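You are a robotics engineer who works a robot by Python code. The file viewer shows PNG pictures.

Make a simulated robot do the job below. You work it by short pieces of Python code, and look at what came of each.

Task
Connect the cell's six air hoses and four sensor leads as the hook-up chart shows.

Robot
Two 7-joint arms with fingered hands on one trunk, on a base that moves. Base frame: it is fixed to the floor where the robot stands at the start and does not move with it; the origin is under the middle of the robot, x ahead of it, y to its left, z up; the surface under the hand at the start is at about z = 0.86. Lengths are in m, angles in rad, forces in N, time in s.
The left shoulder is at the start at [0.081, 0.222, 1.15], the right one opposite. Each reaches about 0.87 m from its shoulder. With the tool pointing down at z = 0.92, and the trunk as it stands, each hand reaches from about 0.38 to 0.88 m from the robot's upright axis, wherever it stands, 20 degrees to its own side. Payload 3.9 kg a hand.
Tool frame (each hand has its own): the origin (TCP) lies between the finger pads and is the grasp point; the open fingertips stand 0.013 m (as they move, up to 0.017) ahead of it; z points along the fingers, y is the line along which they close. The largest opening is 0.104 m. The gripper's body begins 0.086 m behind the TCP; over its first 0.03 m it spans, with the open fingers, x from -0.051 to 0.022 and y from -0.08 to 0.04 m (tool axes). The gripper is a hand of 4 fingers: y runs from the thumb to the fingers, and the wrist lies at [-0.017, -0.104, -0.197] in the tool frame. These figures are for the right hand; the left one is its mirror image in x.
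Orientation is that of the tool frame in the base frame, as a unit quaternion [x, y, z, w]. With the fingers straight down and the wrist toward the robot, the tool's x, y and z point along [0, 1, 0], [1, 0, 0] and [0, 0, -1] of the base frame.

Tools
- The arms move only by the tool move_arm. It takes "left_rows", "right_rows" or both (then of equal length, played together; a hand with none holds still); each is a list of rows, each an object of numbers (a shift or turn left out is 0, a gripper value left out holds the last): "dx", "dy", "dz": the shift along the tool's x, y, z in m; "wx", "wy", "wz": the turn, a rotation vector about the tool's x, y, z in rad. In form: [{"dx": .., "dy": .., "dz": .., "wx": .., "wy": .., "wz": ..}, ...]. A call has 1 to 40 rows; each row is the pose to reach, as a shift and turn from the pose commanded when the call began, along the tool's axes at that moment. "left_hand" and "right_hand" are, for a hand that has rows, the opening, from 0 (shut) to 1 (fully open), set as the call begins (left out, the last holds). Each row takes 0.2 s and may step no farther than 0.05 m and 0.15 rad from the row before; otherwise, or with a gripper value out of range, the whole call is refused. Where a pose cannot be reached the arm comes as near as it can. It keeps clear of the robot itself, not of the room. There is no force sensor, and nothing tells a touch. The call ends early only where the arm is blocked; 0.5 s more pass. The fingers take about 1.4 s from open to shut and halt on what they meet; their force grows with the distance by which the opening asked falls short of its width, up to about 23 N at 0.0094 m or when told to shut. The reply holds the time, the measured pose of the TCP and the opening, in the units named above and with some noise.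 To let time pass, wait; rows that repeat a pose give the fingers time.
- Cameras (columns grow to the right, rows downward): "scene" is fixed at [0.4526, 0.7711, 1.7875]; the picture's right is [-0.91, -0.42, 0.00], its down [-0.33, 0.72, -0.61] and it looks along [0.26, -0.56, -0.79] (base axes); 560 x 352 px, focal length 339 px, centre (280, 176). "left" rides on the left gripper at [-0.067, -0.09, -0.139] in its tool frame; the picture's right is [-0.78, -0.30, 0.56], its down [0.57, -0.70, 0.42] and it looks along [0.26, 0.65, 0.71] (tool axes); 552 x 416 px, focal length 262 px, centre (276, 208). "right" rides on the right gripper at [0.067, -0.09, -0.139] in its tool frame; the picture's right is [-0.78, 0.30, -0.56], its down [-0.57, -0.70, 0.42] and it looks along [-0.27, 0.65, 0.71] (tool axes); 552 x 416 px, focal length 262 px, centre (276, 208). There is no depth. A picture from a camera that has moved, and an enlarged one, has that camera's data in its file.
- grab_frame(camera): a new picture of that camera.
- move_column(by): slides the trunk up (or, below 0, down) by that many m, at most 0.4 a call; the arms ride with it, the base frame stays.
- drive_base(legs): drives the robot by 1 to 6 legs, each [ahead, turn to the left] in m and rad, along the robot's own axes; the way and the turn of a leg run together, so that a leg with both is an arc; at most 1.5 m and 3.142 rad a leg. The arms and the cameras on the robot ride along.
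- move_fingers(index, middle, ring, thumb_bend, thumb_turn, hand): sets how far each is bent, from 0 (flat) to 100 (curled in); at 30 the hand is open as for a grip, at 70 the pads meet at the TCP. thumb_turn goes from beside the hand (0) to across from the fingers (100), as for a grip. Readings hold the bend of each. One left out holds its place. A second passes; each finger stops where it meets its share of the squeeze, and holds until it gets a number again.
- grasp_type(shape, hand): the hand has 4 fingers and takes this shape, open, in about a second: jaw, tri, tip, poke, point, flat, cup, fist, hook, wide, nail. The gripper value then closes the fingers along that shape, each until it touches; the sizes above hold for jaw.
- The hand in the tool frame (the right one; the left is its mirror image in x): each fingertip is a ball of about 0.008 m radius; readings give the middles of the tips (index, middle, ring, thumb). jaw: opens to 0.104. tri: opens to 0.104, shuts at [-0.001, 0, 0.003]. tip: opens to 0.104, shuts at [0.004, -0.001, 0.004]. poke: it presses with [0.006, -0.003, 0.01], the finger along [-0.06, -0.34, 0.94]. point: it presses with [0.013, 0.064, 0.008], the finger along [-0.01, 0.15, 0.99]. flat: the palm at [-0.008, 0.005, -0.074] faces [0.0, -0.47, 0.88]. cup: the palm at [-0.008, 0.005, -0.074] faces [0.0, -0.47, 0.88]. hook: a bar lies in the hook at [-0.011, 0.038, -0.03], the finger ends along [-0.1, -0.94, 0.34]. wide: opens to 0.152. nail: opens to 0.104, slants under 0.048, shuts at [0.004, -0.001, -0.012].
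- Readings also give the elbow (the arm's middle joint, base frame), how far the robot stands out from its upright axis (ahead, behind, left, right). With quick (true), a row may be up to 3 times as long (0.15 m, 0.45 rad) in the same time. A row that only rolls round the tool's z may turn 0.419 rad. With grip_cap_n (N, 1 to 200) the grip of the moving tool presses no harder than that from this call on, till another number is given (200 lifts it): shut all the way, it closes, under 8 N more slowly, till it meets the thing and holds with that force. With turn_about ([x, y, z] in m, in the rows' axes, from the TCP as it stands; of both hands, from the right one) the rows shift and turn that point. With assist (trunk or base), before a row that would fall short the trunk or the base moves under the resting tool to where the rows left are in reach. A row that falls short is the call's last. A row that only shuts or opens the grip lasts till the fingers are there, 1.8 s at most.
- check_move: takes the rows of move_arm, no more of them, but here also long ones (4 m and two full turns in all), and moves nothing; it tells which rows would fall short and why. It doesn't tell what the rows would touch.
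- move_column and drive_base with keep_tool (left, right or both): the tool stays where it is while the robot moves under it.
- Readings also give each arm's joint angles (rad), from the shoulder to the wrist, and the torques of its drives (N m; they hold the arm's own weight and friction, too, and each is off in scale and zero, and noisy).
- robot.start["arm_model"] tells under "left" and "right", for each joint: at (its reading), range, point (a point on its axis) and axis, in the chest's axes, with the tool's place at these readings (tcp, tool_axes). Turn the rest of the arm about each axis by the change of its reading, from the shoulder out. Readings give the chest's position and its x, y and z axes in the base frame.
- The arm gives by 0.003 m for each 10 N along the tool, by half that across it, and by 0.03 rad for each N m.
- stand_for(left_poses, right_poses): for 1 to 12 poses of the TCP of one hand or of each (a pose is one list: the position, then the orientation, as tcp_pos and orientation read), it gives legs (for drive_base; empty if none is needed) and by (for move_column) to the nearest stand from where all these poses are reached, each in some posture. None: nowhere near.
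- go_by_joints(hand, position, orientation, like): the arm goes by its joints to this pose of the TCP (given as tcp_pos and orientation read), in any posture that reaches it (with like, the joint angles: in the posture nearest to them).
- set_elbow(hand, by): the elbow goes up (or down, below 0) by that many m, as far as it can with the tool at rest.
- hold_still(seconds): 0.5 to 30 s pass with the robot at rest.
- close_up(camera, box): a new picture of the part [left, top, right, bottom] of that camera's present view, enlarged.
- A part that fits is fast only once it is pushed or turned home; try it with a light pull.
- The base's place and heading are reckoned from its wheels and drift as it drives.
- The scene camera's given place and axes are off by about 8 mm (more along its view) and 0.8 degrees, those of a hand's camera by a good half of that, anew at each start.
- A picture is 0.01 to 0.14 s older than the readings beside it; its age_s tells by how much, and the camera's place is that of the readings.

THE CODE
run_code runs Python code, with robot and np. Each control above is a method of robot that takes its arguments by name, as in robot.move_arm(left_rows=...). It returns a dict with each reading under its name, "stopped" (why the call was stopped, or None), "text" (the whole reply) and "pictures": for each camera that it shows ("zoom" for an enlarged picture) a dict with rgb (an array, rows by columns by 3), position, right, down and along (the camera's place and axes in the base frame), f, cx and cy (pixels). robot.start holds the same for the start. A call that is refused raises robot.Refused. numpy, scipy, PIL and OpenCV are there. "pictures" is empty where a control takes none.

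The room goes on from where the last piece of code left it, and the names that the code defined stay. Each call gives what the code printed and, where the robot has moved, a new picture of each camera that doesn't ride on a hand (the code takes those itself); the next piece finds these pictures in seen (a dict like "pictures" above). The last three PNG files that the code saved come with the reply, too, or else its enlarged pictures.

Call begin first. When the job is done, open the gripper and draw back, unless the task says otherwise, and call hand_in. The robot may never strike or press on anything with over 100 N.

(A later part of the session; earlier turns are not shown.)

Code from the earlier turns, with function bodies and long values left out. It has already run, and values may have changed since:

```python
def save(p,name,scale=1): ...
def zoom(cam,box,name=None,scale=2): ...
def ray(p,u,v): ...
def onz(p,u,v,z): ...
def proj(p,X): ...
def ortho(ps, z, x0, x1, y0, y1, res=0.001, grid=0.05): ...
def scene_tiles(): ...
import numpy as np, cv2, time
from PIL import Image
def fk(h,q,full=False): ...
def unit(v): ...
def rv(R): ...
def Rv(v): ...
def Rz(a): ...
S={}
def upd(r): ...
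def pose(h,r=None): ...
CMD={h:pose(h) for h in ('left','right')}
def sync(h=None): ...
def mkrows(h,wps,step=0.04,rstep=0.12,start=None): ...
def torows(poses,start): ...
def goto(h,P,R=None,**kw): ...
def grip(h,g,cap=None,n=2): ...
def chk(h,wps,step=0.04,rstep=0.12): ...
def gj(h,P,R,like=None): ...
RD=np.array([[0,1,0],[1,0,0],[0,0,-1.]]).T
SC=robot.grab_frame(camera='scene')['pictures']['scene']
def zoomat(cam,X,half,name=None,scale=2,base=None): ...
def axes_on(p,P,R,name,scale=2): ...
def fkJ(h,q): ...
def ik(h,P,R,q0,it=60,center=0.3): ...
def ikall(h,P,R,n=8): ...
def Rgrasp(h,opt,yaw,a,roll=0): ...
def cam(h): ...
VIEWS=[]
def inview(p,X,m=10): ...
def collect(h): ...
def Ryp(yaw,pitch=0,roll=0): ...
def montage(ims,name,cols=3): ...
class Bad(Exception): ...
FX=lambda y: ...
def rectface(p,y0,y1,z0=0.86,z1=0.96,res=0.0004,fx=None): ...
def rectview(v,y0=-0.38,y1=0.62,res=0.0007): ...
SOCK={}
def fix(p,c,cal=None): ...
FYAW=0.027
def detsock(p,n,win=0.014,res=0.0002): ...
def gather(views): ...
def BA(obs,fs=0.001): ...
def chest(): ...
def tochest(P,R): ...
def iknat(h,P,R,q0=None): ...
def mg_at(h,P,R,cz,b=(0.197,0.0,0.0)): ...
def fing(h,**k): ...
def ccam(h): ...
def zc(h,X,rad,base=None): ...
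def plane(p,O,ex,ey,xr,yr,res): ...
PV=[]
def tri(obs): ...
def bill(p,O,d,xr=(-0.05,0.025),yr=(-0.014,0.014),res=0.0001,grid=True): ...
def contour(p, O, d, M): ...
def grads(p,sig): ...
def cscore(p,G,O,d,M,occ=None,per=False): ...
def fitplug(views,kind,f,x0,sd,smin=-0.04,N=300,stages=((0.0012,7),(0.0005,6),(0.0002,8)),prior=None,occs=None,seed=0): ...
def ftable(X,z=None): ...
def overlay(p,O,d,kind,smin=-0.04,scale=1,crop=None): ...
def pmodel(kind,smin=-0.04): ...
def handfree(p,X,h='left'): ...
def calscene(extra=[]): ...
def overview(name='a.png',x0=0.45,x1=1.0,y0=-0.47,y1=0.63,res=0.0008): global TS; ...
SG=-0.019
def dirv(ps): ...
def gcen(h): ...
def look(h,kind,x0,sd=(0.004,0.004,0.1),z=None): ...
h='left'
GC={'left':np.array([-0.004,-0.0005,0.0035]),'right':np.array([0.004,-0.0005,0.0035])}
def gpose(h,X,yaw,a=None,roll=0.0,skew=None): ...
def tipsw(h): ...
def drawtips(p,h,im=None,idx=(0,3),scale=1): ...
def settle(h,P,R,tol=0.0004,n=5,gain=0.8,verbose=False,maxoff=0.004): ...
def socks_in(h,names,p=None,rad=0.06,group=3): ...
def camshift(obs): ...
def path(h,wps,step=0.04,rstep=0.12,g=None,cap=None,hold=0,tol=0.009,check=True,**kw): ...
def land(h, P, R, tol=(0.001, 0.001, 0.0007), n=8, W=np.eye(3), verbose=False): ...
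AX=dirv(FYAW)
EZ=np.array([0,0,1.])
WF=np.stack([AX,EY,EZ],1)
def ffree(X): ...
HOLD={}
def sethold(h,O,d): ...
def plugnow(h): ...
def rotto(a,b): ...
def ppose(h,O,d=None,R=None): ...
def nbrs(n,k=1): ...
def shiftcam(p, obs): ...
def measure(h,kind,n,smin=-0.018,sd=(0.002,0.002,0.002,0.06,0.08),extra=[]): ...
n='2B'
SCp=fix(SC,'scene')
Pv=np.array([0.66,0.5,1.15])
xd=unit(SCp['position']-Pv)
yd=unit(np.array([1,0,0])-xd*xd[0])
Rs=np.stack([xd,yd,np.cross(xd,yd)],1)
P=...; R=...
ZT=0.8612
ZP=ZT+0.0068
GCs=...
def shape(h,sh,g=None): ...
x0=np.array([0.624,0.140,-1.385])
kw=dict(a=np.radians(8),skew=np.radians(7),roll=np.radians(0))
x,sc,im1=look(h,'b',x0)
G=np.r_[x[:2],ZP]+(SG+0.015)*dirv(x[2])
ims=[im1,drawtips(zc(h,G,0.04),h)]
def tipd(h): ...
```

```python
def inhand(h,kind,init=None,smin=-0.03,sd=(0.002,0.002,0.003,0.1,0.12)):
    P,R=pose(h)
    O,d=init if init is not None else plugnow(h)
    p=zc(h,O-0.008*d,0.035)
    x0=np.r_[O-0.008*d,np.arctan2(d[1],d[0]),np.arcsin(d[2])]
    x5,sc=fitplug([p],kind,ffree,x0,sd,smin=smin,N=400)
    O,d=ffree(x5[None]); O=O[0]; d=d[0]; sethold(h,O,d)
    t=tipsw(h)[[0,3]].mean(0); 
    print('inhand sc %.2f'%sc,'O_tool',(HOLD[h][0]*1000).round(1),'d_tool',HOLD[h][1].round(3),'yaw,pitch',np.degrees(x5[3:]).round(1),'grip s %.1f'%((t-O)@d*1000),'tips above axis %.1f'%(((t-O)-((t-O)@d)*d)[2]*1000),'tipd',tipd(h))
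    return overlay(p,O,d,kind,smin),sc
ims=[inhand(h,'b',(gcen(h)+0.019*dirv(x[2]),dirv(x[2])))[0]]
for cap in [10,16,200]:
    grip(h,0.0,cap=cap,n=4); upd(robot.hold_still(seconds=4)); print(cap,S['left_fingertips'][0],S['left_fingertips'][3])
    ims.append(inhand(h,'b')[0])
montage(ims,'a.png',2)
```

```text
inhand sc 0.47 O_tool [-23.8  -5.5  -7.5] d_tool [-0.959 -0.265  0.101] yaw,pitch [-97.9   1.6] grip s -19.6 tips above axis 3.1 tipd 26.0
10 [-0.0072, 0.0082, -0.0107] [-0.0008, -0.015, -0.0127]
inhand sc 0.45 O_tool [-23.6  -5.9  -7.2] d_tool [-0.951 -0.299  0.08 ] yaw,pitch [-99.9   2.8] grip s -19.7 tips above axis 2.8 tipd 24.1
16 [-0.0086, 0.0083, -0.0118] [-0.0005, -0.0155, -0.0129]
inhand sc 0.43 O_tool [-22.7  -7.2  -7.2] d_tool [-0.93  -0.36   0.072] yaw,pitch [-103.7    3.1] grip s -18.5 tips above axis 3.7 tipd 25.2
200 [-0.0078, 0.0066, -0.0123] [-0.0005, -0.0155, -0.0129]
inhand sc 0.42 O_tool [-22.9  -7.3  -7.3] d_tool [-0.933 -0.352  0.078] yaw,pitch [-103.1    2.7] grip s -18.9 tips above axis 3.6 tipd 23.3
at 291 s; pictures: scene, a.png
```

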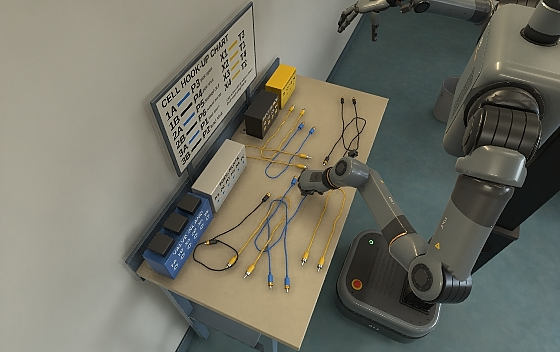

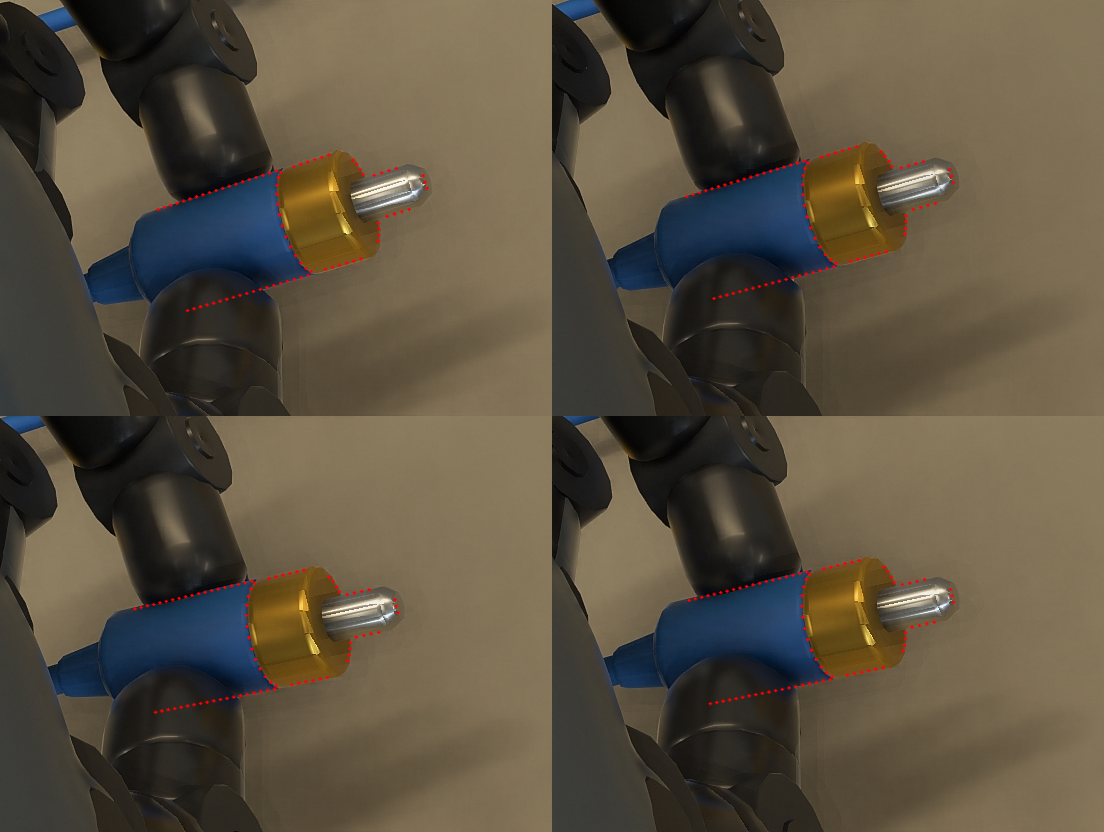

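```python
ims=[]
for tt in [97,94]:
    fing(h,thumb_turn=tt); upd(robot.hold_still(seconds=1)); print(tt,S['left_fingertips'][0],S['left_fingertips'][3],S['left_bend'])
    ims.append(inhand(h,'b')[0])
montage(ims,'a.png',2)
pa=fix(VIEWS[0]['p'],'left'); pb=PV[1][0]; pc=fix(VIEWS[2]['p'],'left'); pd=fix(VIEWS[5]['p'],'left')
print('chart corner',tri([(pa,855/2,43/2),(pb,268,472-416),(pc,893-552,54),(pd,828-552,580-416)]))
print('solenoid corner',tri([(pa,838/2,172/2),(pb,213,518-416),(pc,912-552,112)]))
```

```text
97 [-0.0081, 0.0076, -0.0106] [-0.013, -0.0164, -0.0129] [75.0, 100.0, 100.0, 50.0, 91.0]
inhand sc 0.19 O_tool [-20.9   6.7  -5.2] d_tool [-0.79   0.458 -0.409] yaw,pitch [-50.4  30.8] grip s -10.6 tips above axis 10.5 tipd 24.6
94 [-0.0078, 0.0087, -0.0122] [-0.0058, -0.0162, -0.0121] [75.0, 100.0, 100.0, 50.0, 98.0]
inhand sc 0.48 O_tool [-27.6  -1.6  -7.7] d_tool [-0.998 -0.032  0.046] yaw,pitch [-84.3   5.1] grip s -20.9 tips above axis 3.5 tipd 25.0
chart corner (array([0.9664, 0.3478, 1.0012]), [np.float64(2.1673950169934812), np.float64(4.162495515597847), np.float64(4.352935644091715), np.float64(4.918893563225483)])
solenoid corner (array([0.8798, 0.3797, 0.9836]), [np.float64(2.704081724013565), np.float64(7.175836666754717), np.float64(5.3884398810372005)])
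at 295 s; pictures: scene, a.png
```

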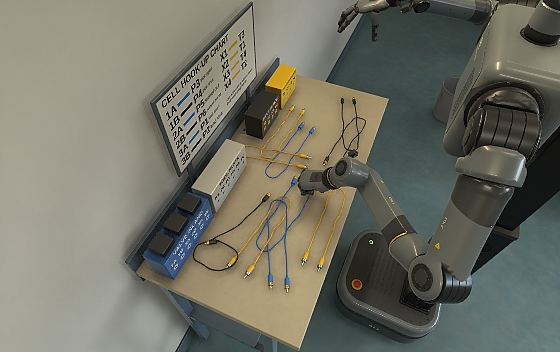

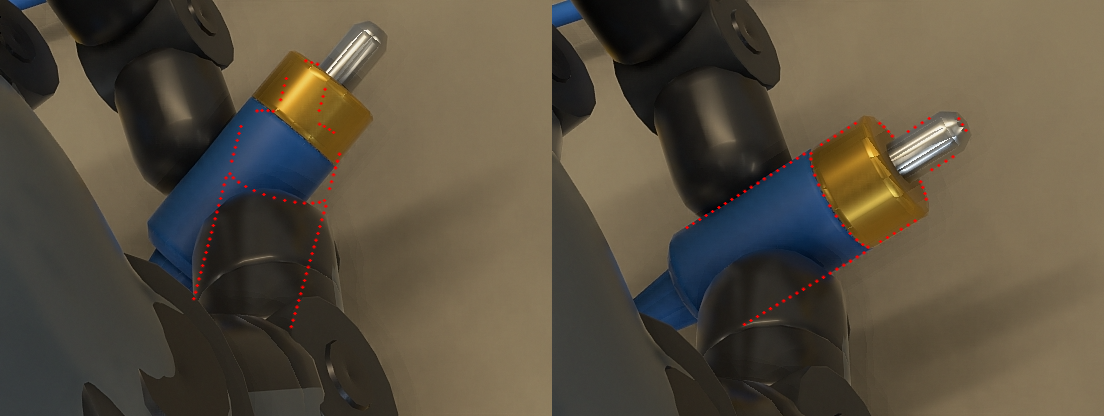

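```python
def place(h,Xc,yaw,g=0.26,up=0.04,R=None):
    # lay the held plug with its middle at Xc (x,y)
    d=dirv(yaw); O=np.r_[Xc[:2],ZP+0.0015]+0.015*d
    P,R=ppose(h,O,d,R)
    goto(h,P+[0,0,0.02],R); goto(h,P,R,step=0.008)
    grip(h,g,cap=200,n=4)
    goto(h,P+[0,0,up],R,step=0.015)
def pick(h,kind,x0,a=22,skew=15,roll=0,s=-0.021,dz=0.0015,g=0.26,lift=0.025,cap=8,sd=(0.004,0.004,0.1),approach=True):
    kw=dict(a=np.radians(a),skew=np.radians(skew),roll=np.radians(roll)); x0=np.array(x0,float)
    if approach: goto(h,*gpose(h,np.r_[x0[:2],ZP+0.04]-0.03*dirv(x0[2]),x0[2],**kw),g=g,cap=200)
    x,sc,im1=look(h,kind,x0,sd); print('seen',x[:2],round(np.degrees(x[2]),1),'sc %.2f'%sc)
    if sc<0.36: montage([im1,ccam(h)['rgb']],'a.png',2); raise Bad('poor fit')
    G=np.r_[x[:2],ZP]+(s+0.015)*dirv(x[2])
    path(h,[gpose(h,G+[0,0,0.02],x[2],**kw)],step=0.02)
    goto(h,*gpose(h,G+[0,0,dz],x[2],**kw),step=0.007)
    W=np.stack([dirv(x[2]),dirv(x[2]+np.pi/2),EZ],1)
    for i in range(4):
        e=(gcen(h)-G)@W
        print('  down',(e*1000).round(1),((tipsw(h)[[0,3],2]-ZP)*1000).round(1))
        if e[2]<dz+0.0012 and abs(e[0])<0.002 and abs(e[1])<0.003: break
        goto(h,*gpose(h,G+[0,0,dz+0.003],x[2],**kw),check=False); goto(h,*gpose(h,G+[0,0,dz-0.0005*(i+1)],x[2],**kw),check=False)
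    im2=drawtips(zc(h,G,0.04),h)
    grip(h,0.0,cap=5,n=3); print('  closed',tipd(h),((tipsw(h)[[0,3],2]-ZP)*1000).round(1))
    goto(h,*gpose(h,G+[0,0,lift],x[2],**kw),step=0.008)
    grip(h,0.0,cap=cap,n=2)
    t=tipsw(h)[[0,3]].mean(0)
    im3,sc=inhand(h,kind,(t-s*dirv(x[2])-[0,0,0.003],dirv(x[2])))
    return [im1,im2,im3]
grip(h,0.0,cap=8,n=4); 
im,sc=inhand(h,'b',(gcen(h)+0.02*dirv(-1.7)-[0,0,0.003],dirv(-1.7)))
place(h,[0.615,0.135],np.radians(-92))
ims=pick(h,'b',[0.615,0.135,np.radians(-92)])
montage(ims,'a.png',3)
```

```text
inhand sc 0.44 O_tool [-23.7  -7.8  -6.7] d_tool [-0.938 -0.343  0.054] yaw,pitch [-102.6    4.1] grip s -19.4 tips above axis 3.6 tipd 24.9
seen [0.6108 0.1371] -90.2 sc 0.63
  down [0.6 0.2 2.5] [3.7 1.1]
  closed 25.3 [3.2 2.3]
inhand sc 0.48 O_tool [-22.3  -8.6   0.3] d_tool [-0.88  -0.327  0.345] yaw,pitch [-94.3   0.9] grip s -22.1 tips above axis 5.7 tipd 25.3
at 307 s; pictures: scene, a.png
```

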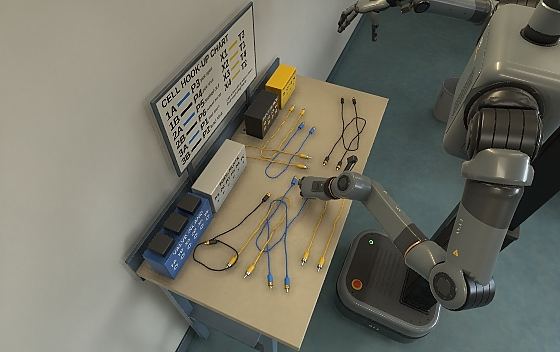

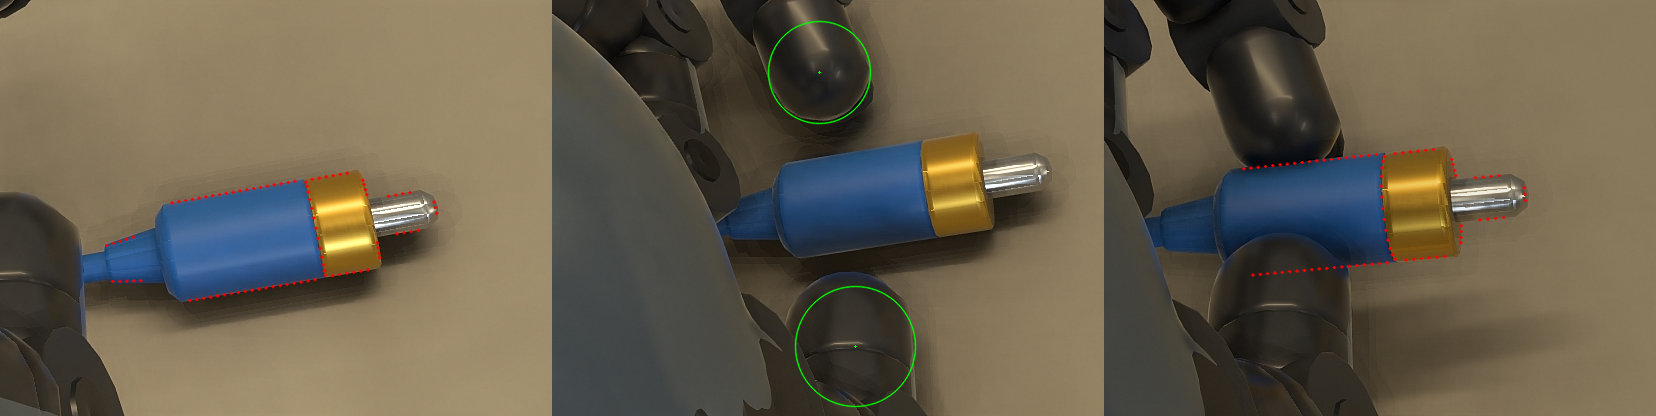

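```python
BIAS={'left':np.zeros(3),'right':np.zeros(3),'scene':np.zeros(3)}
def sethold(h,O,d):
    P,R=pose(h); HOLD[h]=(R.T@(O-P-BIAS[h]),R.T@d)
def plugnow(h):
    P,R=pose(h); return P+BIAS[h]+R@HOLD[h][0],R@HOLD[h][1]
def ppose(h,O,d=None,R=None):
    R=CMD[h][1] if R is None else R
    if d is not None: R=rotto(R@HOLD[h][1],d)@R
    return np.asarray(O)-R@HOLD[h][0]-BIAS[h],R
def fixb(p,h):
    p=fix(p,h); p['position']=p['position']+BIAS[h]; return p
def ccam(h): return fixb(cam(h),h)
def zc(h,X,rad,base=None):
    p=base or (SCp if h=='scene' else ccam(h))
    d=(np.asarray(X)-p['position'])@p['along']
    half=np.clip(rad/d*p['f'],46.7,200)
    return fixb(zoomat(h,X,half,base=p),h)
def rebias(h,n,k=2):
    names=nbrs(n,k); ob=socks_in(h,names,rad=0.045,group=2)
    if not ob: print('no sockets seen'); return
    A=np.eye(3)*0.02; b=np.zeros(3)
    for m,(t,uv) in ob.items():
        o,d=ray(t,*uv); M=np.eye(3)-np.outer(d,d); A+=M; b+=M@(SOCK[m]-o)
    sh=np.linalg.solve(A,b); BIAS[h]=BIAS[h]+sh
    res=[np.linalg.norm(np.cross(SOCK[m]-ray(t,*uv)[0]-sh,ray(t,*uv)[1]))*1000 for m,(t,uv) in ob.items()]
    print('bias',(BIAS[h]@WF*1000).round(2),list(ob),np.round(res,2))
n='P5'; kind='b'; Lp=0.009
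O,d=plugnow(h)
R1=Rz(FYAW-np.arctan2(d[1],d[0]))@CMD[h][1]
P1,R1=ppose(h,SOCK[n]-(Lp+0.04)*AX,AX,R1)
path(h,[(CMD[h][0]+[0,0,0.04],None),(P1+[-0.03,0,0.03],R1),(P1,R1)],step=0.025)
rebias(h,n)
e,ims1=measure(h,kind,n,smin=-0.025)
goto(h,*ppose(h,SOCK[n]-(Lp+0.02)*AX,AX),step=0.01)
rebias(h,n)
e,ims2=measure(h,kind,n,smin=-0.025)
montage(ims1+[ccam(h)['rgb']]+ims2,'a.png',3)
```

```text
bias [ 0.24  1.61 -1.06] ['P3', 'P4', 'P5', 'P6'] [0.16 0.21 0.21 0.19]
tip-sock [-39.57  -2.9    3.69] dir deg [-2.2  1.5] sc 0.44 nsock 4 hold shift [-0.2 -2.9  2.5]
no sockets seen
tip-sock [-20.16  -2.48   4.7 ] dir deg [-6.3 10.5] sc 0.31 nsock 4 hold shift [ 0.3 -1.4  2.5]
at 312 s; pictures: scene, a.png
```

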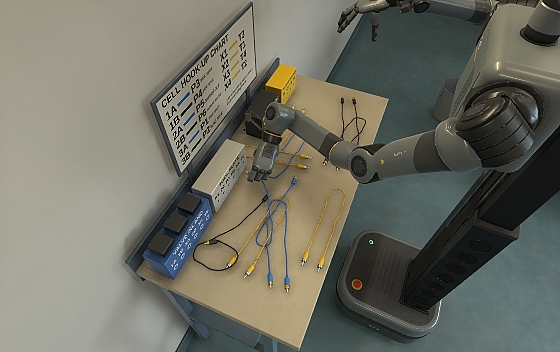

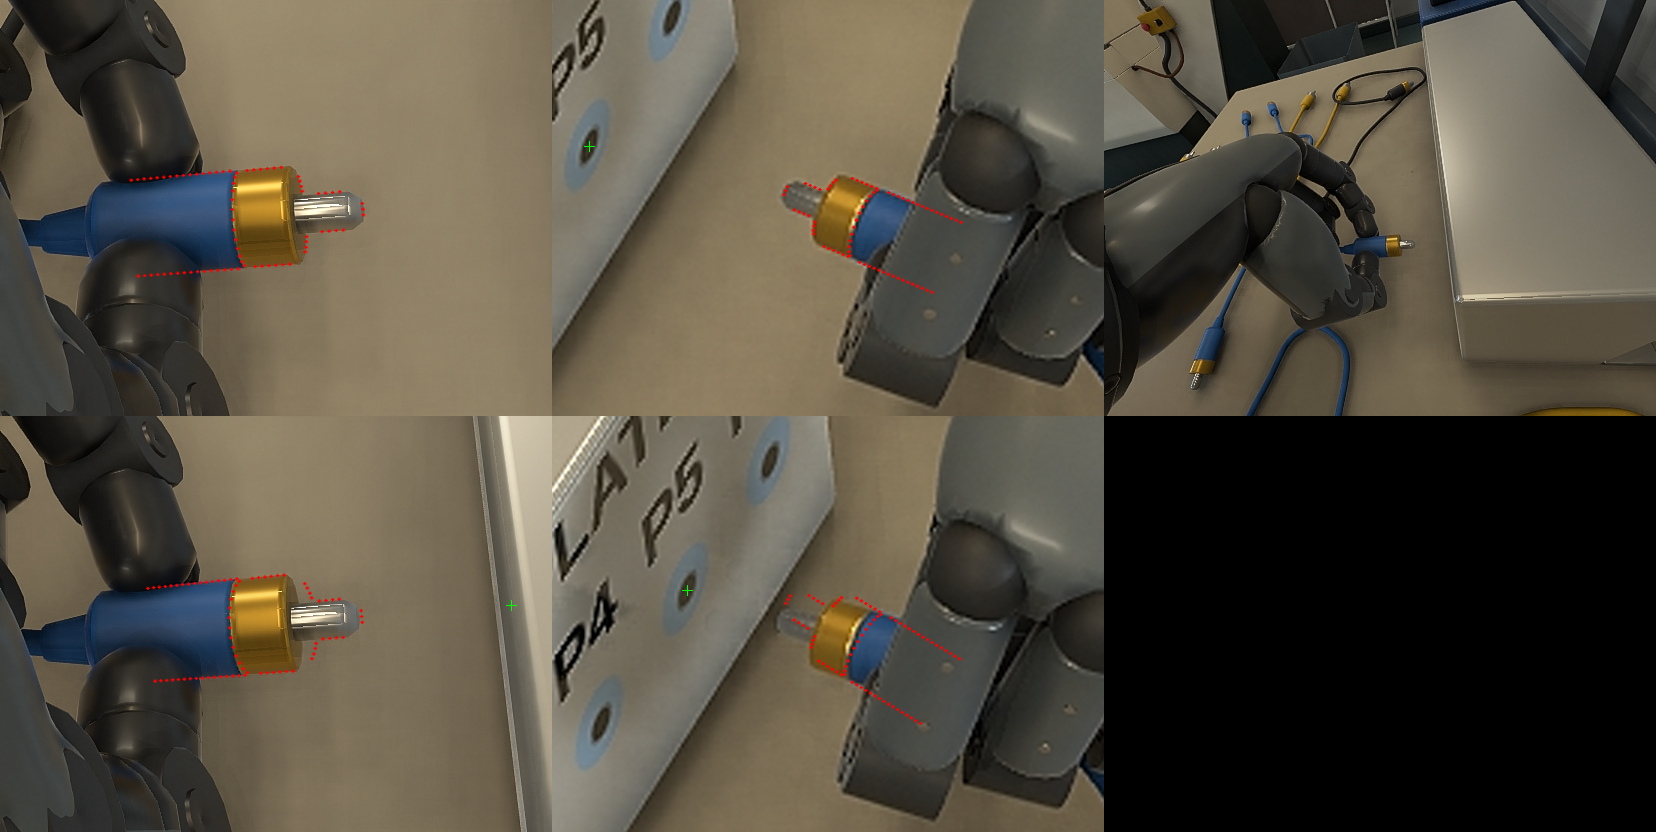

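```python
def fitview(p,kind,O,d,smin=-0.025,sd=(0.002,0.002,0.06,0.08),depth_sd=0.0,N=300):
    X0=O-0.008*d; r=unit(X0-p['position']); e1=unit(d-r*(d@r)); e2=np.cross(r,e1); e3=np.cross(d,e2)
    def f(X):
        dd=d[None]+X[:,2:3]*e2+X[:,3:4]*e3; dd/=np.linalg.norm(dd,axis=1,keepdims=True)
        return X0+X[:,0:1]*e1+X[:,1:2]*e2+X[:,4:5]*r+0.008*dd,dd
    x,sc=fitplug([p],kind,f,np.zeros(5),list(sd)+[max(depth_sd,1e-7)],smin=smin,N=N)
    O2,d2=f(x[None]); return O2[0],d2[0],sc
def stereo(ph,Oh,dh,ps,Os,ds):
    Xh=Oh-0.008*dh; Xs=Os-0.008*ds
    rh=unit(Xh-ph['position']); rs=unit(Xs-ps['position'])
    t=np.linalg.lstsq(np.stack([rh,-rs],1),Xs-Xh,rcond=None)[0]
    A=Xh+t[0]*rh; B=Xs+t[1]*rs
    n1=unit(np.cross(rh,dh)); n2=unit(np.cross(rs,ds))
    M=np.stack([n1,n2*0.7,0.2*np.cross(n1,dh)]); d=np.linalg.svd(M)[2][-1]; d*=np.sign(d@dh)
    return A,B,d
def sceneview(n,X):
    ps=zc('scene',X,0.03); ob={}
    for m in nbrs(n,2):
        r=detsock(ps,m,win=0.004)
        if r: ob[m]=(ps,r[0])
    return shiftcam(ps,ob)[0],len(ob)
def crop3(p,O,d,kind,smin,n=None,s=3):
    im=overlay(p,O,d,kind,smin,scale=s)
    if n: u,v=proj(p,SOCK[n])*s; cv2.drawMarker(im,(int(u),int(v)),(0,255,0),cv2.MARKER_CROSS,10,1)
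    u,v=proj(p,O)*s; u=int(np.clip(u-276,0,im.shape[1]-552)); v=int(np.clip(v-208,0,im.shape[0]-416)); return im[v:v+416,u:u+552]
im,sc=inhand(h,'b',(plugnow(h)[0]-[0,0,0.002],AX))
goto(h,*ppose(h,SOCK[n]-(Lp+0.045)*AX,AX),step=0.01)
rebias(h,n)
O,d=plugnow(h)
ph=zc(h,O-0.006*d,0.03); ps,ns=sceneview(n,0.5*(O+SOCK[n]))
Oh,dh,s1=fitview(ph,kind,O,d,depth_sd=0.002); Os,ds,s2=fitview(ps,kind,O,d,smin=-0.016)
A,B,dd=stereo(ph,Oh,dh,ps,Os,ds); print(s1,s2,ns,(A-SOCK[n])@WF*1000,(B-A)@WF*1000,(Oh-0.008*dh-A)@WF*1000,np.degrees(np.array([dh,ds,dd])@WF))
O=A+0.008*dd
b=bill(ph,O,dd,xr=(-0.04,0.015),yr=(-0.01,0.01),res=0.00005,grid=False)
g=np.linalg.norm(np.gradient(cv2.GaussianBlur(b.astype(np.float32),(0,0),1.5),axis=0),axis=2)
for s0,s1_ in [(-0.015,-0.010),(-0.0065,-0.002)]:
    pr=g[:,int((s0+0.04)/0.00005):int((s1_+0.04)/0.00005)].mean(1)
    print(0.01-(40+pr[40:90].argmax())*0.00005,0.01-(310+pr[310:360].argmax())*0.00005)
Image.fromarray(bill(ph,O,dd,xr=(-0.04,0.015),yr=(-0.01,0.01),res=0.00005)).save('b.png')
montage([overlay(ph,Oh,dh,kind,-0.025),crop3(ps,Os,ds,kind,-0.016,n)],'a.png',2)
```

```text
inhand sc 0.47 O_tool [-21.  -10.7  -2.7] d_tool [-0.884 -0.359  0.298] yaw,pitch [1.3 1.1] grip s -20.6 tips above axis 4.7 tipd 24.7
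bias [ 1.06 -0.18 -0.8 ] ['P3', 'P4', 'P5', 'P6'] [0.05 0.14 0.03 0.11]
0.4949101140539843 0.5052291852298074 4 [-60.734    0.6848   1.8913] [0.5377 0.2861 0.0129] [-0.5798  1.1805 -2.0153] [[57.2814  1.2771  0.1295]
 [56.9257  5.5927  3.3163]
 [57.2364  2.2108 -1.3827]]
0.007050000000000001 -0.006750000000000001
0.0069 -0.00685
at 313 s; pictures: scene, b.png, a.png
```

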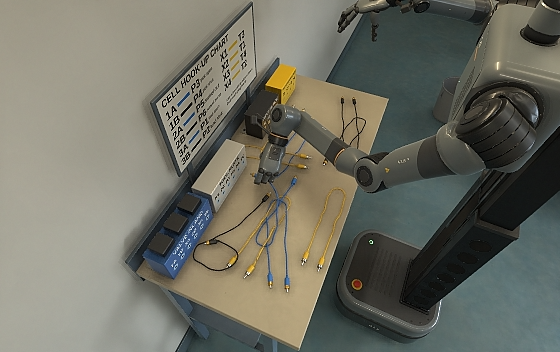

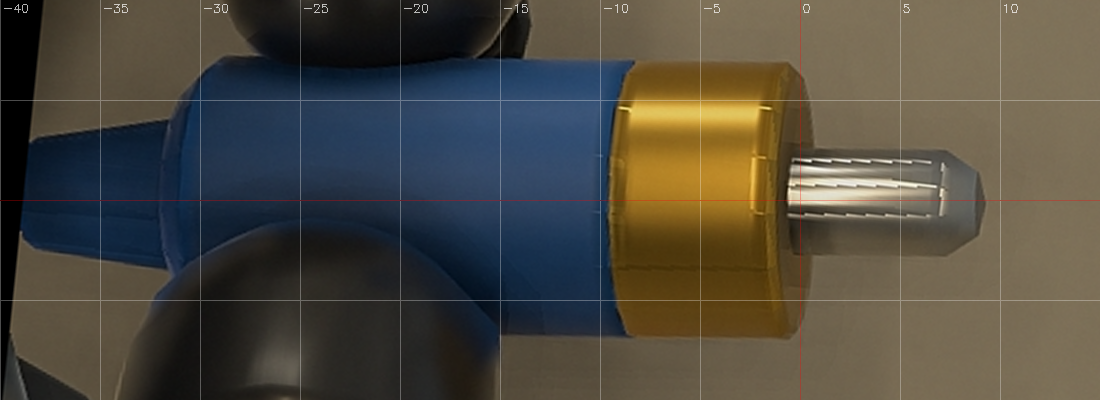

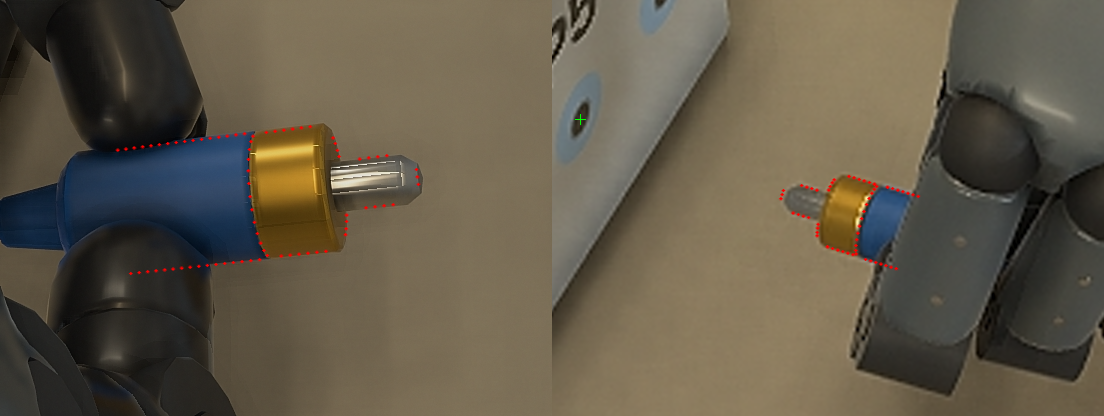

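```python
LP={'k':0.009,'b':0.009,'y':0.0139}
def track(h,kind,n,mode='track',quiet=False,own=True):
    O,d=plugnow(h)
    ps,ns=sceneview(n,0.5*(O+SOCK[n]))
    s1=0
    if own:
        ph=zc(h,O-0.006*d,0.03)
        Oh,dh,s1=fitview(ph,kind,O,d,depth_sd=0.002 if mode=='stereo' else 0)
        if s1>0.33: O,d=Oh,dh
    Os,ds,s2=fitview(ps,kind,O,d,smin=-0.016,sd=(0.0015,0.0015,0.015,0.015))
    if mode=='stereo':
        A,B,_=stereo(ph,O,d,ps,Os,ds); O=A+0.008*d; sethold(h,O,d); res=B-A; BIAS[h]=BIAS[h]+0.5*res
    else:
        sethold(h,O,d); res=(Os-0.008*ds)-(O-0.008*d)
        if s2>0.3: BIAS[h]=BIAS[h]+res
    O2,d2=plugnow(h); e=(O2+LP[kind]*d2-SOCK[n])@WF
    if not quiet: print('tip',(e*1000).round(1),'dir',np.degrees(d2@WF)[1:].round(1),'sc %.2f %.2f'%(s1,s2),'ns',ns,'res',(res@WF*1000).round(1),'hold',(HOLD[h][0]*1000).round(1),'cmderr',((pose(h)[0]-CMD[h][0])@WF*1000).round(1),'tipd',tipd(h))
    return e,[overlay(ph,O,d,kind,-0.025) if own else np.zeros((416,552,3),np.uint8),crop3(ps,O2,d2,kind,-0.016,n)],(s1,s2)
e,ims,_=track(h,kind,n,'stereo')
goto(h,*ppose(h,SOCK[n]-(Lp+0.012)*AX,AX),step=0.01)
e,ims,_=track(h,kind,n)
for i in range(8):
    goto(h,*ppose(h,SOCK[n]-(Lp+0.003+0.0012*(i%2))*AX,AX if i==0 else None),step=0.01,check=False)
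    e,ims,_=track(h,kind,n)
    if np.hypot(e[1],e[2])<0.0006: break
montage(ims+[ccam(h)['rgb']],'a.png',3)
```

```text
tip [-43.5   1.2   1.9] dir [1.3 0.2] sc 0.50 0.50 ns 4 res [0.5 0.3 0. ] hold [-22.6  -9.7  -3. ] cmderr [-0.5  1.2  0.8] tipd 24.7
tip [-11.6   0.7  -1. ] dir [ 0.4 -0.2] sc 0.46 0.40 ns 4 res [ 0.3  0.7 -0.3] hold [-20.9 -11.6  -2.3] cmderr [0.8 2.2 0.5] tipd 24.7
tip [-1.   2.2  1.6] dir [-0.3  0.7] sc 0.43 0.43 ns 4 res [ 0.2  0.2 -0.1] hold [-23.4 -10.2  -2.3] cmderr [ 0.1 -0.   0.7] tipd 24.7
tip [-5.  -0.7 -0.5] dir [ 0.4 -0.5] sc 0.43 0.42 ns 4 res [-0.7 -0.3 -0.1] hold [-22.5 -10.6  -2.1] cmderr [0.5 0.2 0.2] tipd 24.7
tip [-1.  -1.   0.1] dir [-1.9  3.6] sc 0.43 0.42 ns 4 res [ 0.7 -0.9  0.9] hold [-22.6 -12.2  -1.8] cmderr [ 0.6  1.6 -1. ] tipd 24.7
tip [-5.8  3.9 -2.8] dir [ 5.1 -7.5] sc 0.41 0.42 ns 4 res [ 1.1  1.3 -0.4] hold [-20.4 -10.7  -1.4] cmderr [-0.3  1.1 -0.2] tipd 24.7
tip [-2.5  0.5  0.8] dir [ 0.6 -1. ] sc 0.43 0.43 ns 4 res [-0.9 -0.7  0. ] hold [-23.6 -10.1  -1.8] cmderr [-1.1 -0.4 -0.4] tipd 24.7
tip [-5.4  1.1 -1.9] dir [ 4.5 -7. ] sc 0.41 0.42 ns 4 res [ 0.8  1.  -0.3] hold [-19.8 -10.6  -1.7] cmderr [1.2 1.1 0.9] tipd 24.7
tip [-1.4 -0.9  2.4] dir [-2.3  4.8] sc 0.43 0.43 ns 4 res [-1.8 -0.  -0.8] hold [-23.5 -12.2  -1.3] cmderr [-0.5 -0.2  1.6] tipd 24.7
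tip [-4.5  0.6  1.1] dir [0.1 0. ] sc 0.45 0.42 ns 4 res [ 0.8 -1.9  1.6] hold [-22.4 -11.1  -1.6] cmderr [ 0.3  1.8 -0.4] tipd 24.7
at 319 s; pictures: scene, a.png
```

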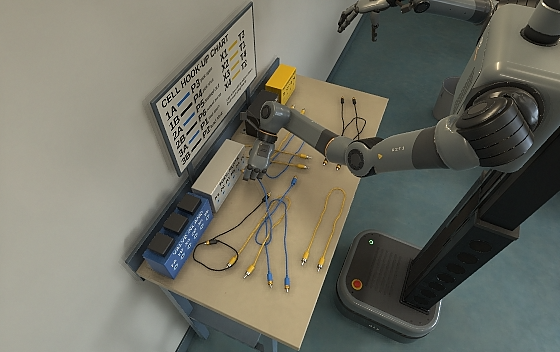

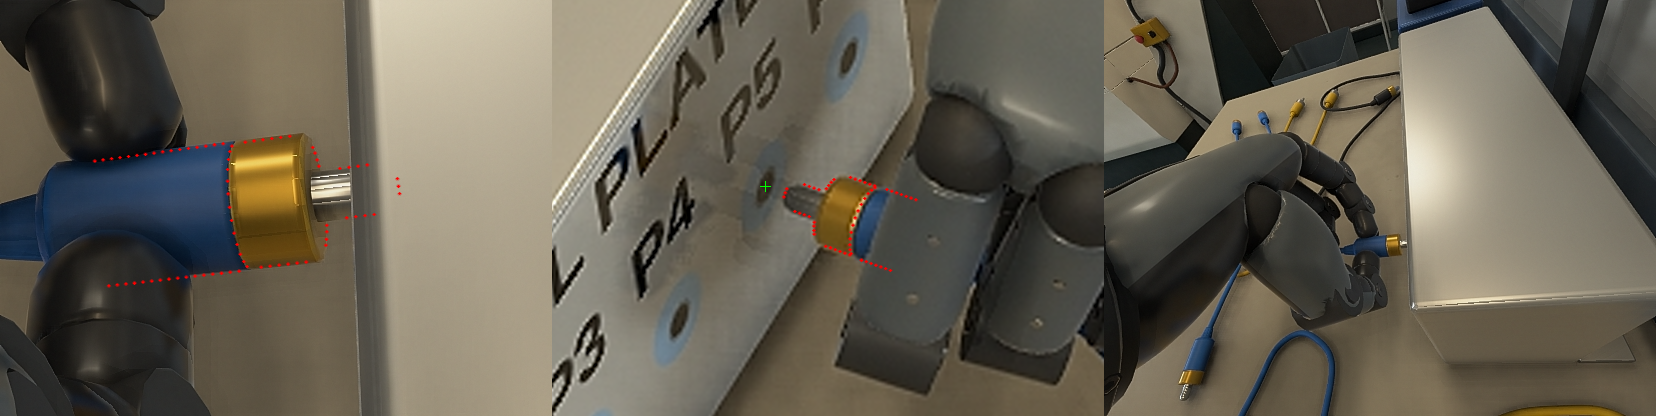

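```python
p0=robot.start['pictures']
CAMT={'left':(np.array([-0.0675,-0.09,-0.139]),np.array([[-0.7758,-0.297,0.5567],[0.5726,-0.7019,0.4237],[0.2649,0.6475,0.7145]]).T)}
def posecam(h,p=None):
    p=p or cam(h); Rc=np.stack([p['right'],p['down'],p['along']],1); R=Rc@np.linalg.inv(CAMT[h][1]); U,_,Vt=np.linalg.svd(R); R=U@Vt
    return np.array(p['position'])-R@CAMT[h][0],R
P0,R0=CMD[h]; P0=P0-0.012*AX
O0=None
for dd in [[0,0,0],[0,0,-.5],[0,0,-1],[0,0,-1.5],[0,0,0],[0,.5,0],[0,1,0],[0,0,0],[.5,0,0],[2,0,0],[0,0,0]]:
    goto(h,P0+np.array(dd)/1000,R0,check=False)
    Pc,Rc=posecam(h)
    O,d=plugnow(h) if O0 is None else (O0,d0)
    ps,ns=sceneview(n,0.5*(O+SOCK[n])); Os,ds,s2=fitview(ps,kind,O,d,smin=-0.016,sd=(0.0015,0.0015,0.01,0.01))
    if O0 is None: O0,d0=Os,ds
    r=unit(O0-ps['position']); v=np.array(dd)/1000; v=v-r*(v@r)
    print(dd,'S',((pose(h)[0]-P0)*1000).round(1),'cam',((Pc-P0)*1000).round(1),'scene',((Os-O0)*1000).round(2),'expected',(v*1000).round(2))
```

```text
[0, 0, 0] S [ 1.1  1.2 -1.4] cam [ 1.   0.7 -0.9] scene [0. 0. 0.] expected [0. 0. 0.]
[0, 0, -0.5] S [ 0.8  1.2 -1.3] cam [ 0.7  0.9 -0.7] scene [-0.27 -0.04 -0.12] expected [-0.13  0.2  -0.19]
[0, 0, -1] S [-0.6  2.5 -1.9] cam [ 0.   1.8 -1.7] scene [-1.26  1.16 -0.2 ] expected [-0.27  0.4  -0.38]
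[0, 0, -1.5] S [-0.1  2.1 -2.5] cam [-0.3  0.9 -3.1] scene [-1.15  1.3  -0.47] expected [-0.4   0.6  -0.57]
[0, 0, 0] S [ 0.6 -0.  -2.3] cam [ 0.7  0.7 -1.3] scene [-0.75  0.18 -0.02] expected [0. 0. 0.]
[0, 0.5, 0] S [ 0.4  1.4 -0.5] cam [ 0.5  2.2 -0.7] scene [-0.81  0.54 -0.22] expected [ 0.09  0.37 -0.2 ]
[0, 1, 0] S [ 0.6  1.3 -0.6] cam [ 0.6  2.  -0.9] scene [-0.76  0.49 -0.3 ] expected [ 0.17  0.74 -0.4 ]
[0, 0, 0] S [ 0.5 -0.1 -1.1] cam [ 1.3  1.3 -0.4] scene [-0.44 -0.05  0.01] expected [0. 0. 0.]
[0.5, 0, 0] S [ 0.5 -0.2 -1.1] cam [ 1.2  1.3 -0.3] scene [-0.46 -0.15  0.02] expected [0.44 0.09 0.13]
[2, 0, 0] S [ 1.5  0.7 -0.4] cam [ 2.   0.2 -1.1] scene [ 0.2   0.33 -0.42] expected [1.77 0.35 0.54]
[0, 0, 0] S [0.9 1.9 0.6] cam [-0.   2.1 -0.6] scene [-0.81 -0.39  0.23] expected [0. 0. 0.]
at 325 s; pictures: scene, 729_zoom.png, 732_zoom.png, 735_zoom.png
```

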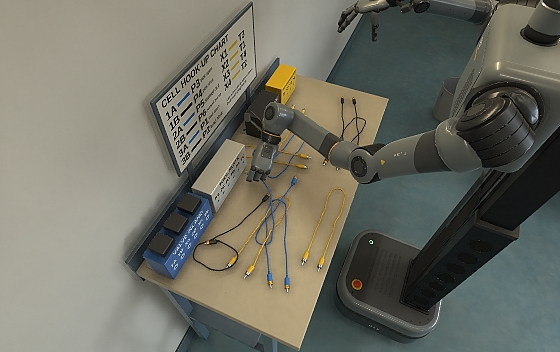

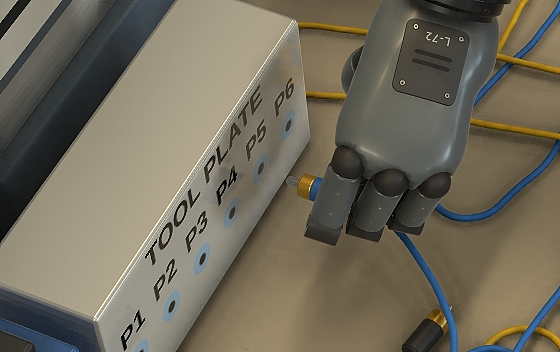

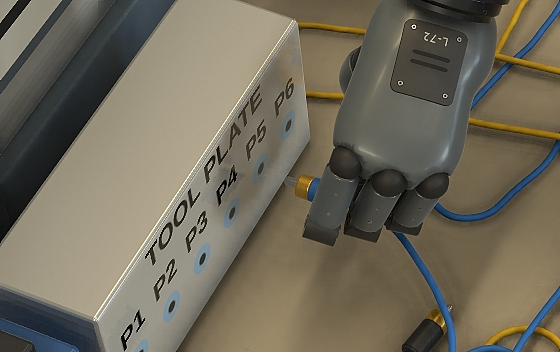

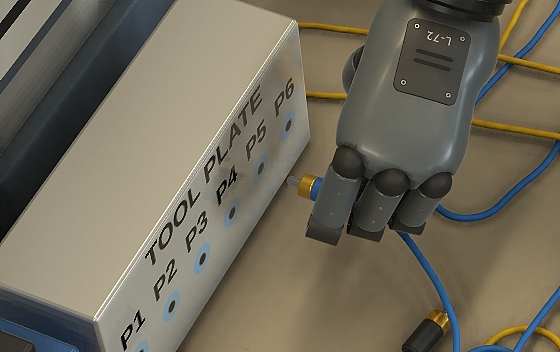

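```python
Mx=np.diag([-1.,1,1])
CAMT['right']=(Mx@CAMT['left'][0],Mx@CAMT['left'][1]@Mx)
print(posecam('right'),pose('right'))
EST={}; ESTT={}; RAWP={}
def est(h):
    key=(S['clock'],id(CMD[h]))
    if ESTT.get(h)!=key:
        RAWP[h]=cam(h); Pc,Rc=posecam(h,RAWP[h]); Ps,Rs=pose(h); Pm=0.5*(Pc+Ps)
        w=0.45 if np.linalg.norm(Pm-CMD[h][0])<0.003 else 0.0
        EST[h]=(w*CMD[h][0]+(1-w)*Pm,Rc); ESTT[h]=key
    return EST[h][0]+BIAS[h],EST[h][1]
def fixb(p,h):
    if h!='scene':
        P,R=est(h); p=dict(p); p['position']=P+R@CAMT[h][0]
    return fix(p,h)
def ccam(h):
    if h=='scene': return fixb(cam(h),h)
    est(h); return fixb(RAWP[h],h)
def sethold(h,O,d):
    P,R=est(h); HOLD[h]=(R.T@(O-P),R.T@d)
def plugnow(h):
    P,R=est(h); return P+R@HOLD[h][0],R@HOLD[h][1]
def gcen(h):
    P,R=est(h); return P+R@GC[h]
def tipsw(h):
    P,R=est(h); return P+np.array(S[h+'_fingertips'])@R.T
BIAS[h]=np.zeros(3)
goto(h,*ppose(h,SOCK[n]-(Lp+0.045)*AX,AX),step=0.01)
rebias(h,n); e,ims,_=track(h,kind,n,'stereo'); e,ims,_=track(h,kind,n,'stereo')
goto(h,*ppose(h,SOCK[n]-(Lp+0.012)*AX,AX),step=0.01)
e,ims,_=track(h,kind,n)
for i in range(6):
    goto(h,*ppose(h,SOCK[n]-(Lp+0.003+0.0012*(i%2))*AX),step=0.01,check=False)
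    e,ims,_=track(h,kind,n,own=False)
    if np.hypot(e[1],e[2])<0.0005: break
montage(ims+[ccam(h)['rgb']],'a.png',3)
```

```text
(array([ 0.6614, -0.3306,  1.1719]), array([[-0.1752,  0.9699,  0.1689],
       [ 0.9845,  0.1723,  0.0318],
       [ 0.0018,  0.1718, -0.9851]])) (array([ 0.6602, -0.3308,  1.1688]), array([[-0.1724,  0.9707,  0.1672],
       [ 0.985 ,  0.17  ,  0.0287],
       [-0.0006,  0.1696, -0.9855]]))
bias [ 0.96  1.22 -0.22] ['P3', 'P4', 'P5', 'P6'] [0.13 0.08 0.05 0.01]
tip [-43.8   2.6   0. ] dir [-0.5  1.6] sc 0.49 0.49 ns 4 res [0.3 0.2 0. ] hold [-22.3 -10.3  -2. ] cmderr [ 1.5  1.6 -1.2] tipd 25.5
tip [-43.7   2.8  -0.2] dir [-0.   1.1] sc 0.49 0.49 ns 4 res [0.2 0.1 0. ] hold [-22.3 -10.2  -2. ] cmderr [ 1.5  1.6 -1.2] tipd 25.5
tip [-11.9  -1.    1. ] dir [-0.1 -0.1] sc 0.48 0.37 ns 4 res [ 0.1 -0.7  0.5] hold [-22.2 -10.2  -2. ] cmderr [0.5 0.  1.7] tipd 25.5
tip [-3.8  0.1  0. ] dir [0.1 0. ] sc 0.00 0.40 ns 4 res [-0.5  0.1 -0.3] hold [-22.2 -10.2  -2. ] cmderr [-1.2 -0.8  0.1] tipd 25.7
at 328 s; pictures: scene, a.png
```

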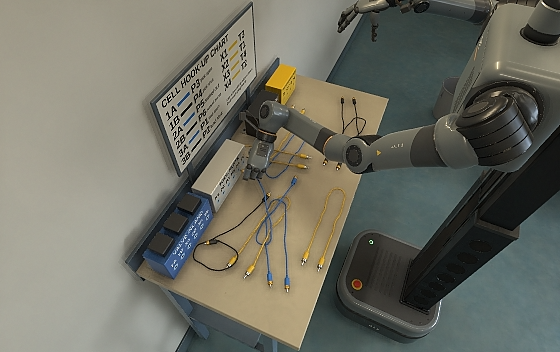

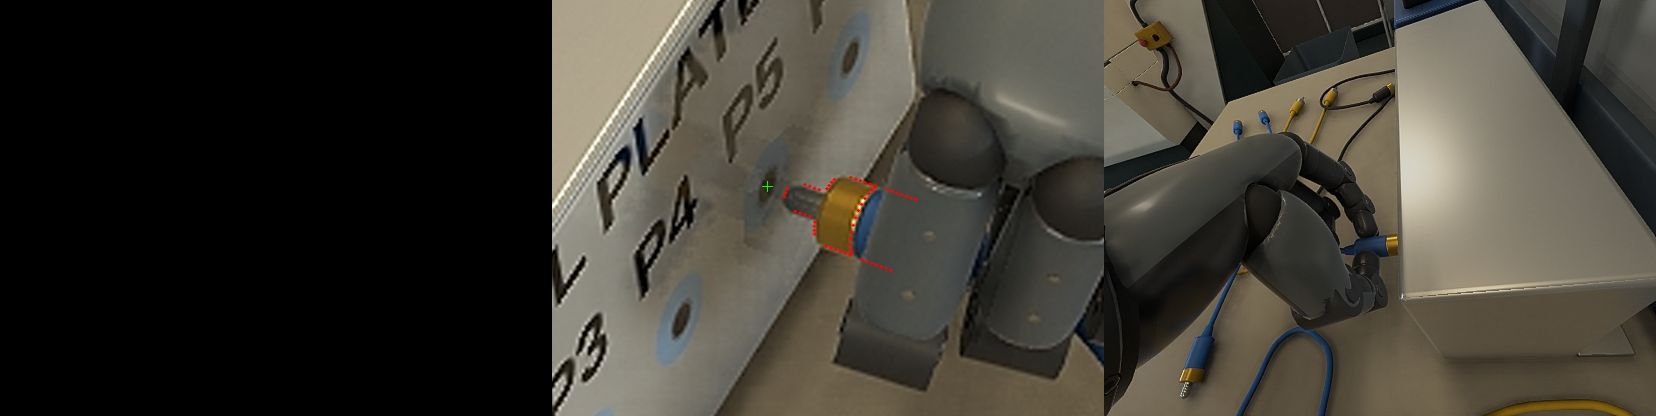

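```python
def scenetip(h,kind,n,O=None,d=None,sd=(0.002,0.001,0.03,0.03)):
    if O is None: O,d=plugnow(h)
    ps,ns=sceneview(n,0.5*(O+SOCK[n]))
    Os,ds,s2=fitview(ps,kind,O,d,smin=-0.016,sd=sd)
    # depth along the socket axis, from the ray through the collar ring
    r=unit(Os-0.008*ds-ps['position']); t=np.linalg.lstsq(np.stack([AX,-r],1),Os-0.008*ds-SOCK[n],rcond=None)[0]
    side=np.linalg.norm(SOCK[n]+t[0]*AX-(Os-0.008*ds+t[1]*r))
    return t[0]+0.008,side,s2,crop3(ps,Os,ds,kind,-0.016,n),Os,ds
ims=[]
for k in range(3):
    goto(h,CMD[h][0]+0.003*AX,CMD[h][1],check=False)
    gap,side,s2,im,Os,ds=scenetip(h,kind,n); ims.append(im)
    print('collar %.1f side %.1f sc %.2f'%(gap*1000,side*1000,s2),'hand says',((plugnow(h)[0]-SOCK[n])@WF*1000).round(1),np.degrees(ds@WF)[1:].round(1),S['left_fingertips'][0],S['left_fingertips'][3])
montage(ims+[zc(h,gcen(h),0.03)['rgb']],'a.png',2)
```

```text
collar -8.3 side 0.6 sc 0.41 hand says [-8.9  0.3  0.3] [ 7.2 10.5] [-0.0077, 0.0089, -0.0111] [-0.0011, -0.0159, -0.013]
collar -7.4 side 0.1 sc 0.39 hand says [-7.3  0.4  0.4] [1.1 2.3] [-0.0077, 0.0089, -0.0111] [-0.0004, -0.0168, -0.0129]
collar -6.1 side 0.2 sc 0.35 hand says [-4.6  0.8  0. ] [2.3 4.2] [-0.0077, 0.0089, -0.0111] [-0.0003, -0.0149, -0.0125]
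at 330 s; pictures: scene, a.png
```

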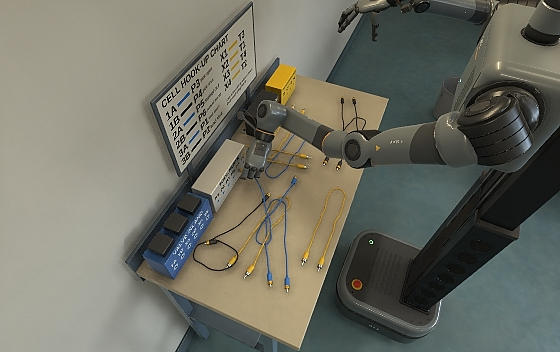

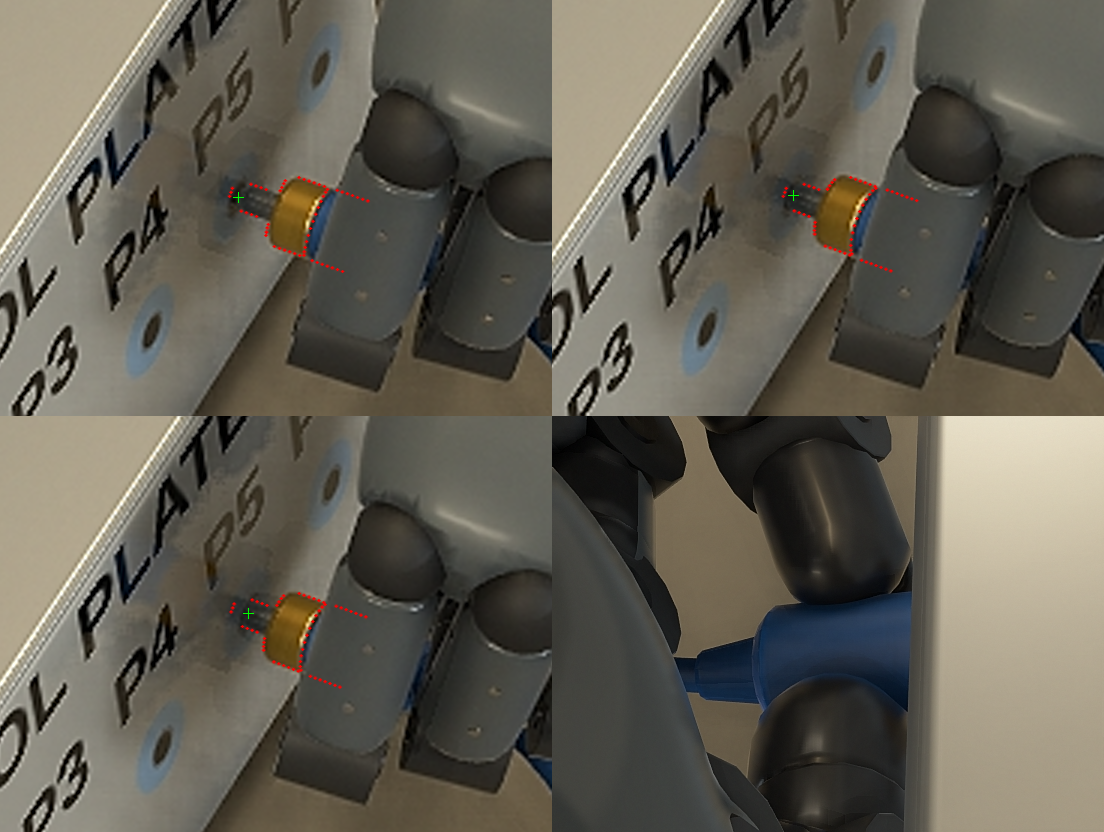

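```python
grip(h,0.0,cap=14,n=2)
ims=[]
for k in range(4):
    goto(h,CMD[h][0]+0.002*AX,CMD[h][1],check=False)
    gap,side,s2,im,Os,ds=scenetip(h,kind,n,SOCK[n]+min(gap+0.001,0)*AX,AX); ims.append(im)
    print('collar %.1f side %.1f sc %.2f'%(gap*1000,side*1000,s2),'hand says',((plugnow(h)[0]-SOCK[n])@WF*1000).round(1),np.degrees(ds@WF)[1:].round(1),S['left_fingertips'][0],S['left_fingertips'][3],S['left_joint torques'])
    if gap>-0.001: break
montage(ims+[zc(h,gcen(h),0.03)['rgb']],'a.png',3)
```

```text
collar -4.6 side 0.2 sc 0.32 hand says [-2.6 -0.2  0.2] [6.9 8.1] [-0.0081, 0.0075, -0.0105] [-0.0003, -0.0149, -0.0125] [18.89, 2.08, 0.5, 6.45, -1.93, 0.24, 0.13]
collar -2.8 side 0.1 sc 0.30 hand says [-0.7  0.5  0.2] [10.4 14.2] [-0.0081, 0.0075, -0.0105] [0.0009, -0.0142, -0.0129] [19.66, 1.96, 0.28, 6.25, -2.12, 0.54, 0.17]
collar -2.2 side 0.2 sc 0.28 hand says [-1.5  0.4 -0.3] [5.8 7.8] [-0.0081, 0.0075, -0.0105] [0.0015, -0.0146, -0.0133] [20.34, 2.09, 0.2, 6.15, -2.34, 0.86, 0.23]
collar -1.7 side 0.1 sc 0.24 hand says [0.4 1.2 0.5] [1.6 1.6] [-0.0081, 0.0075, -0.0105] [0.0018, -0.0133, -0.0135] [20.78, 3.07, 0.22, 7.35, -2.69, 1.09, 0.25]
at 333 s; pictures: scene, a.png
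```

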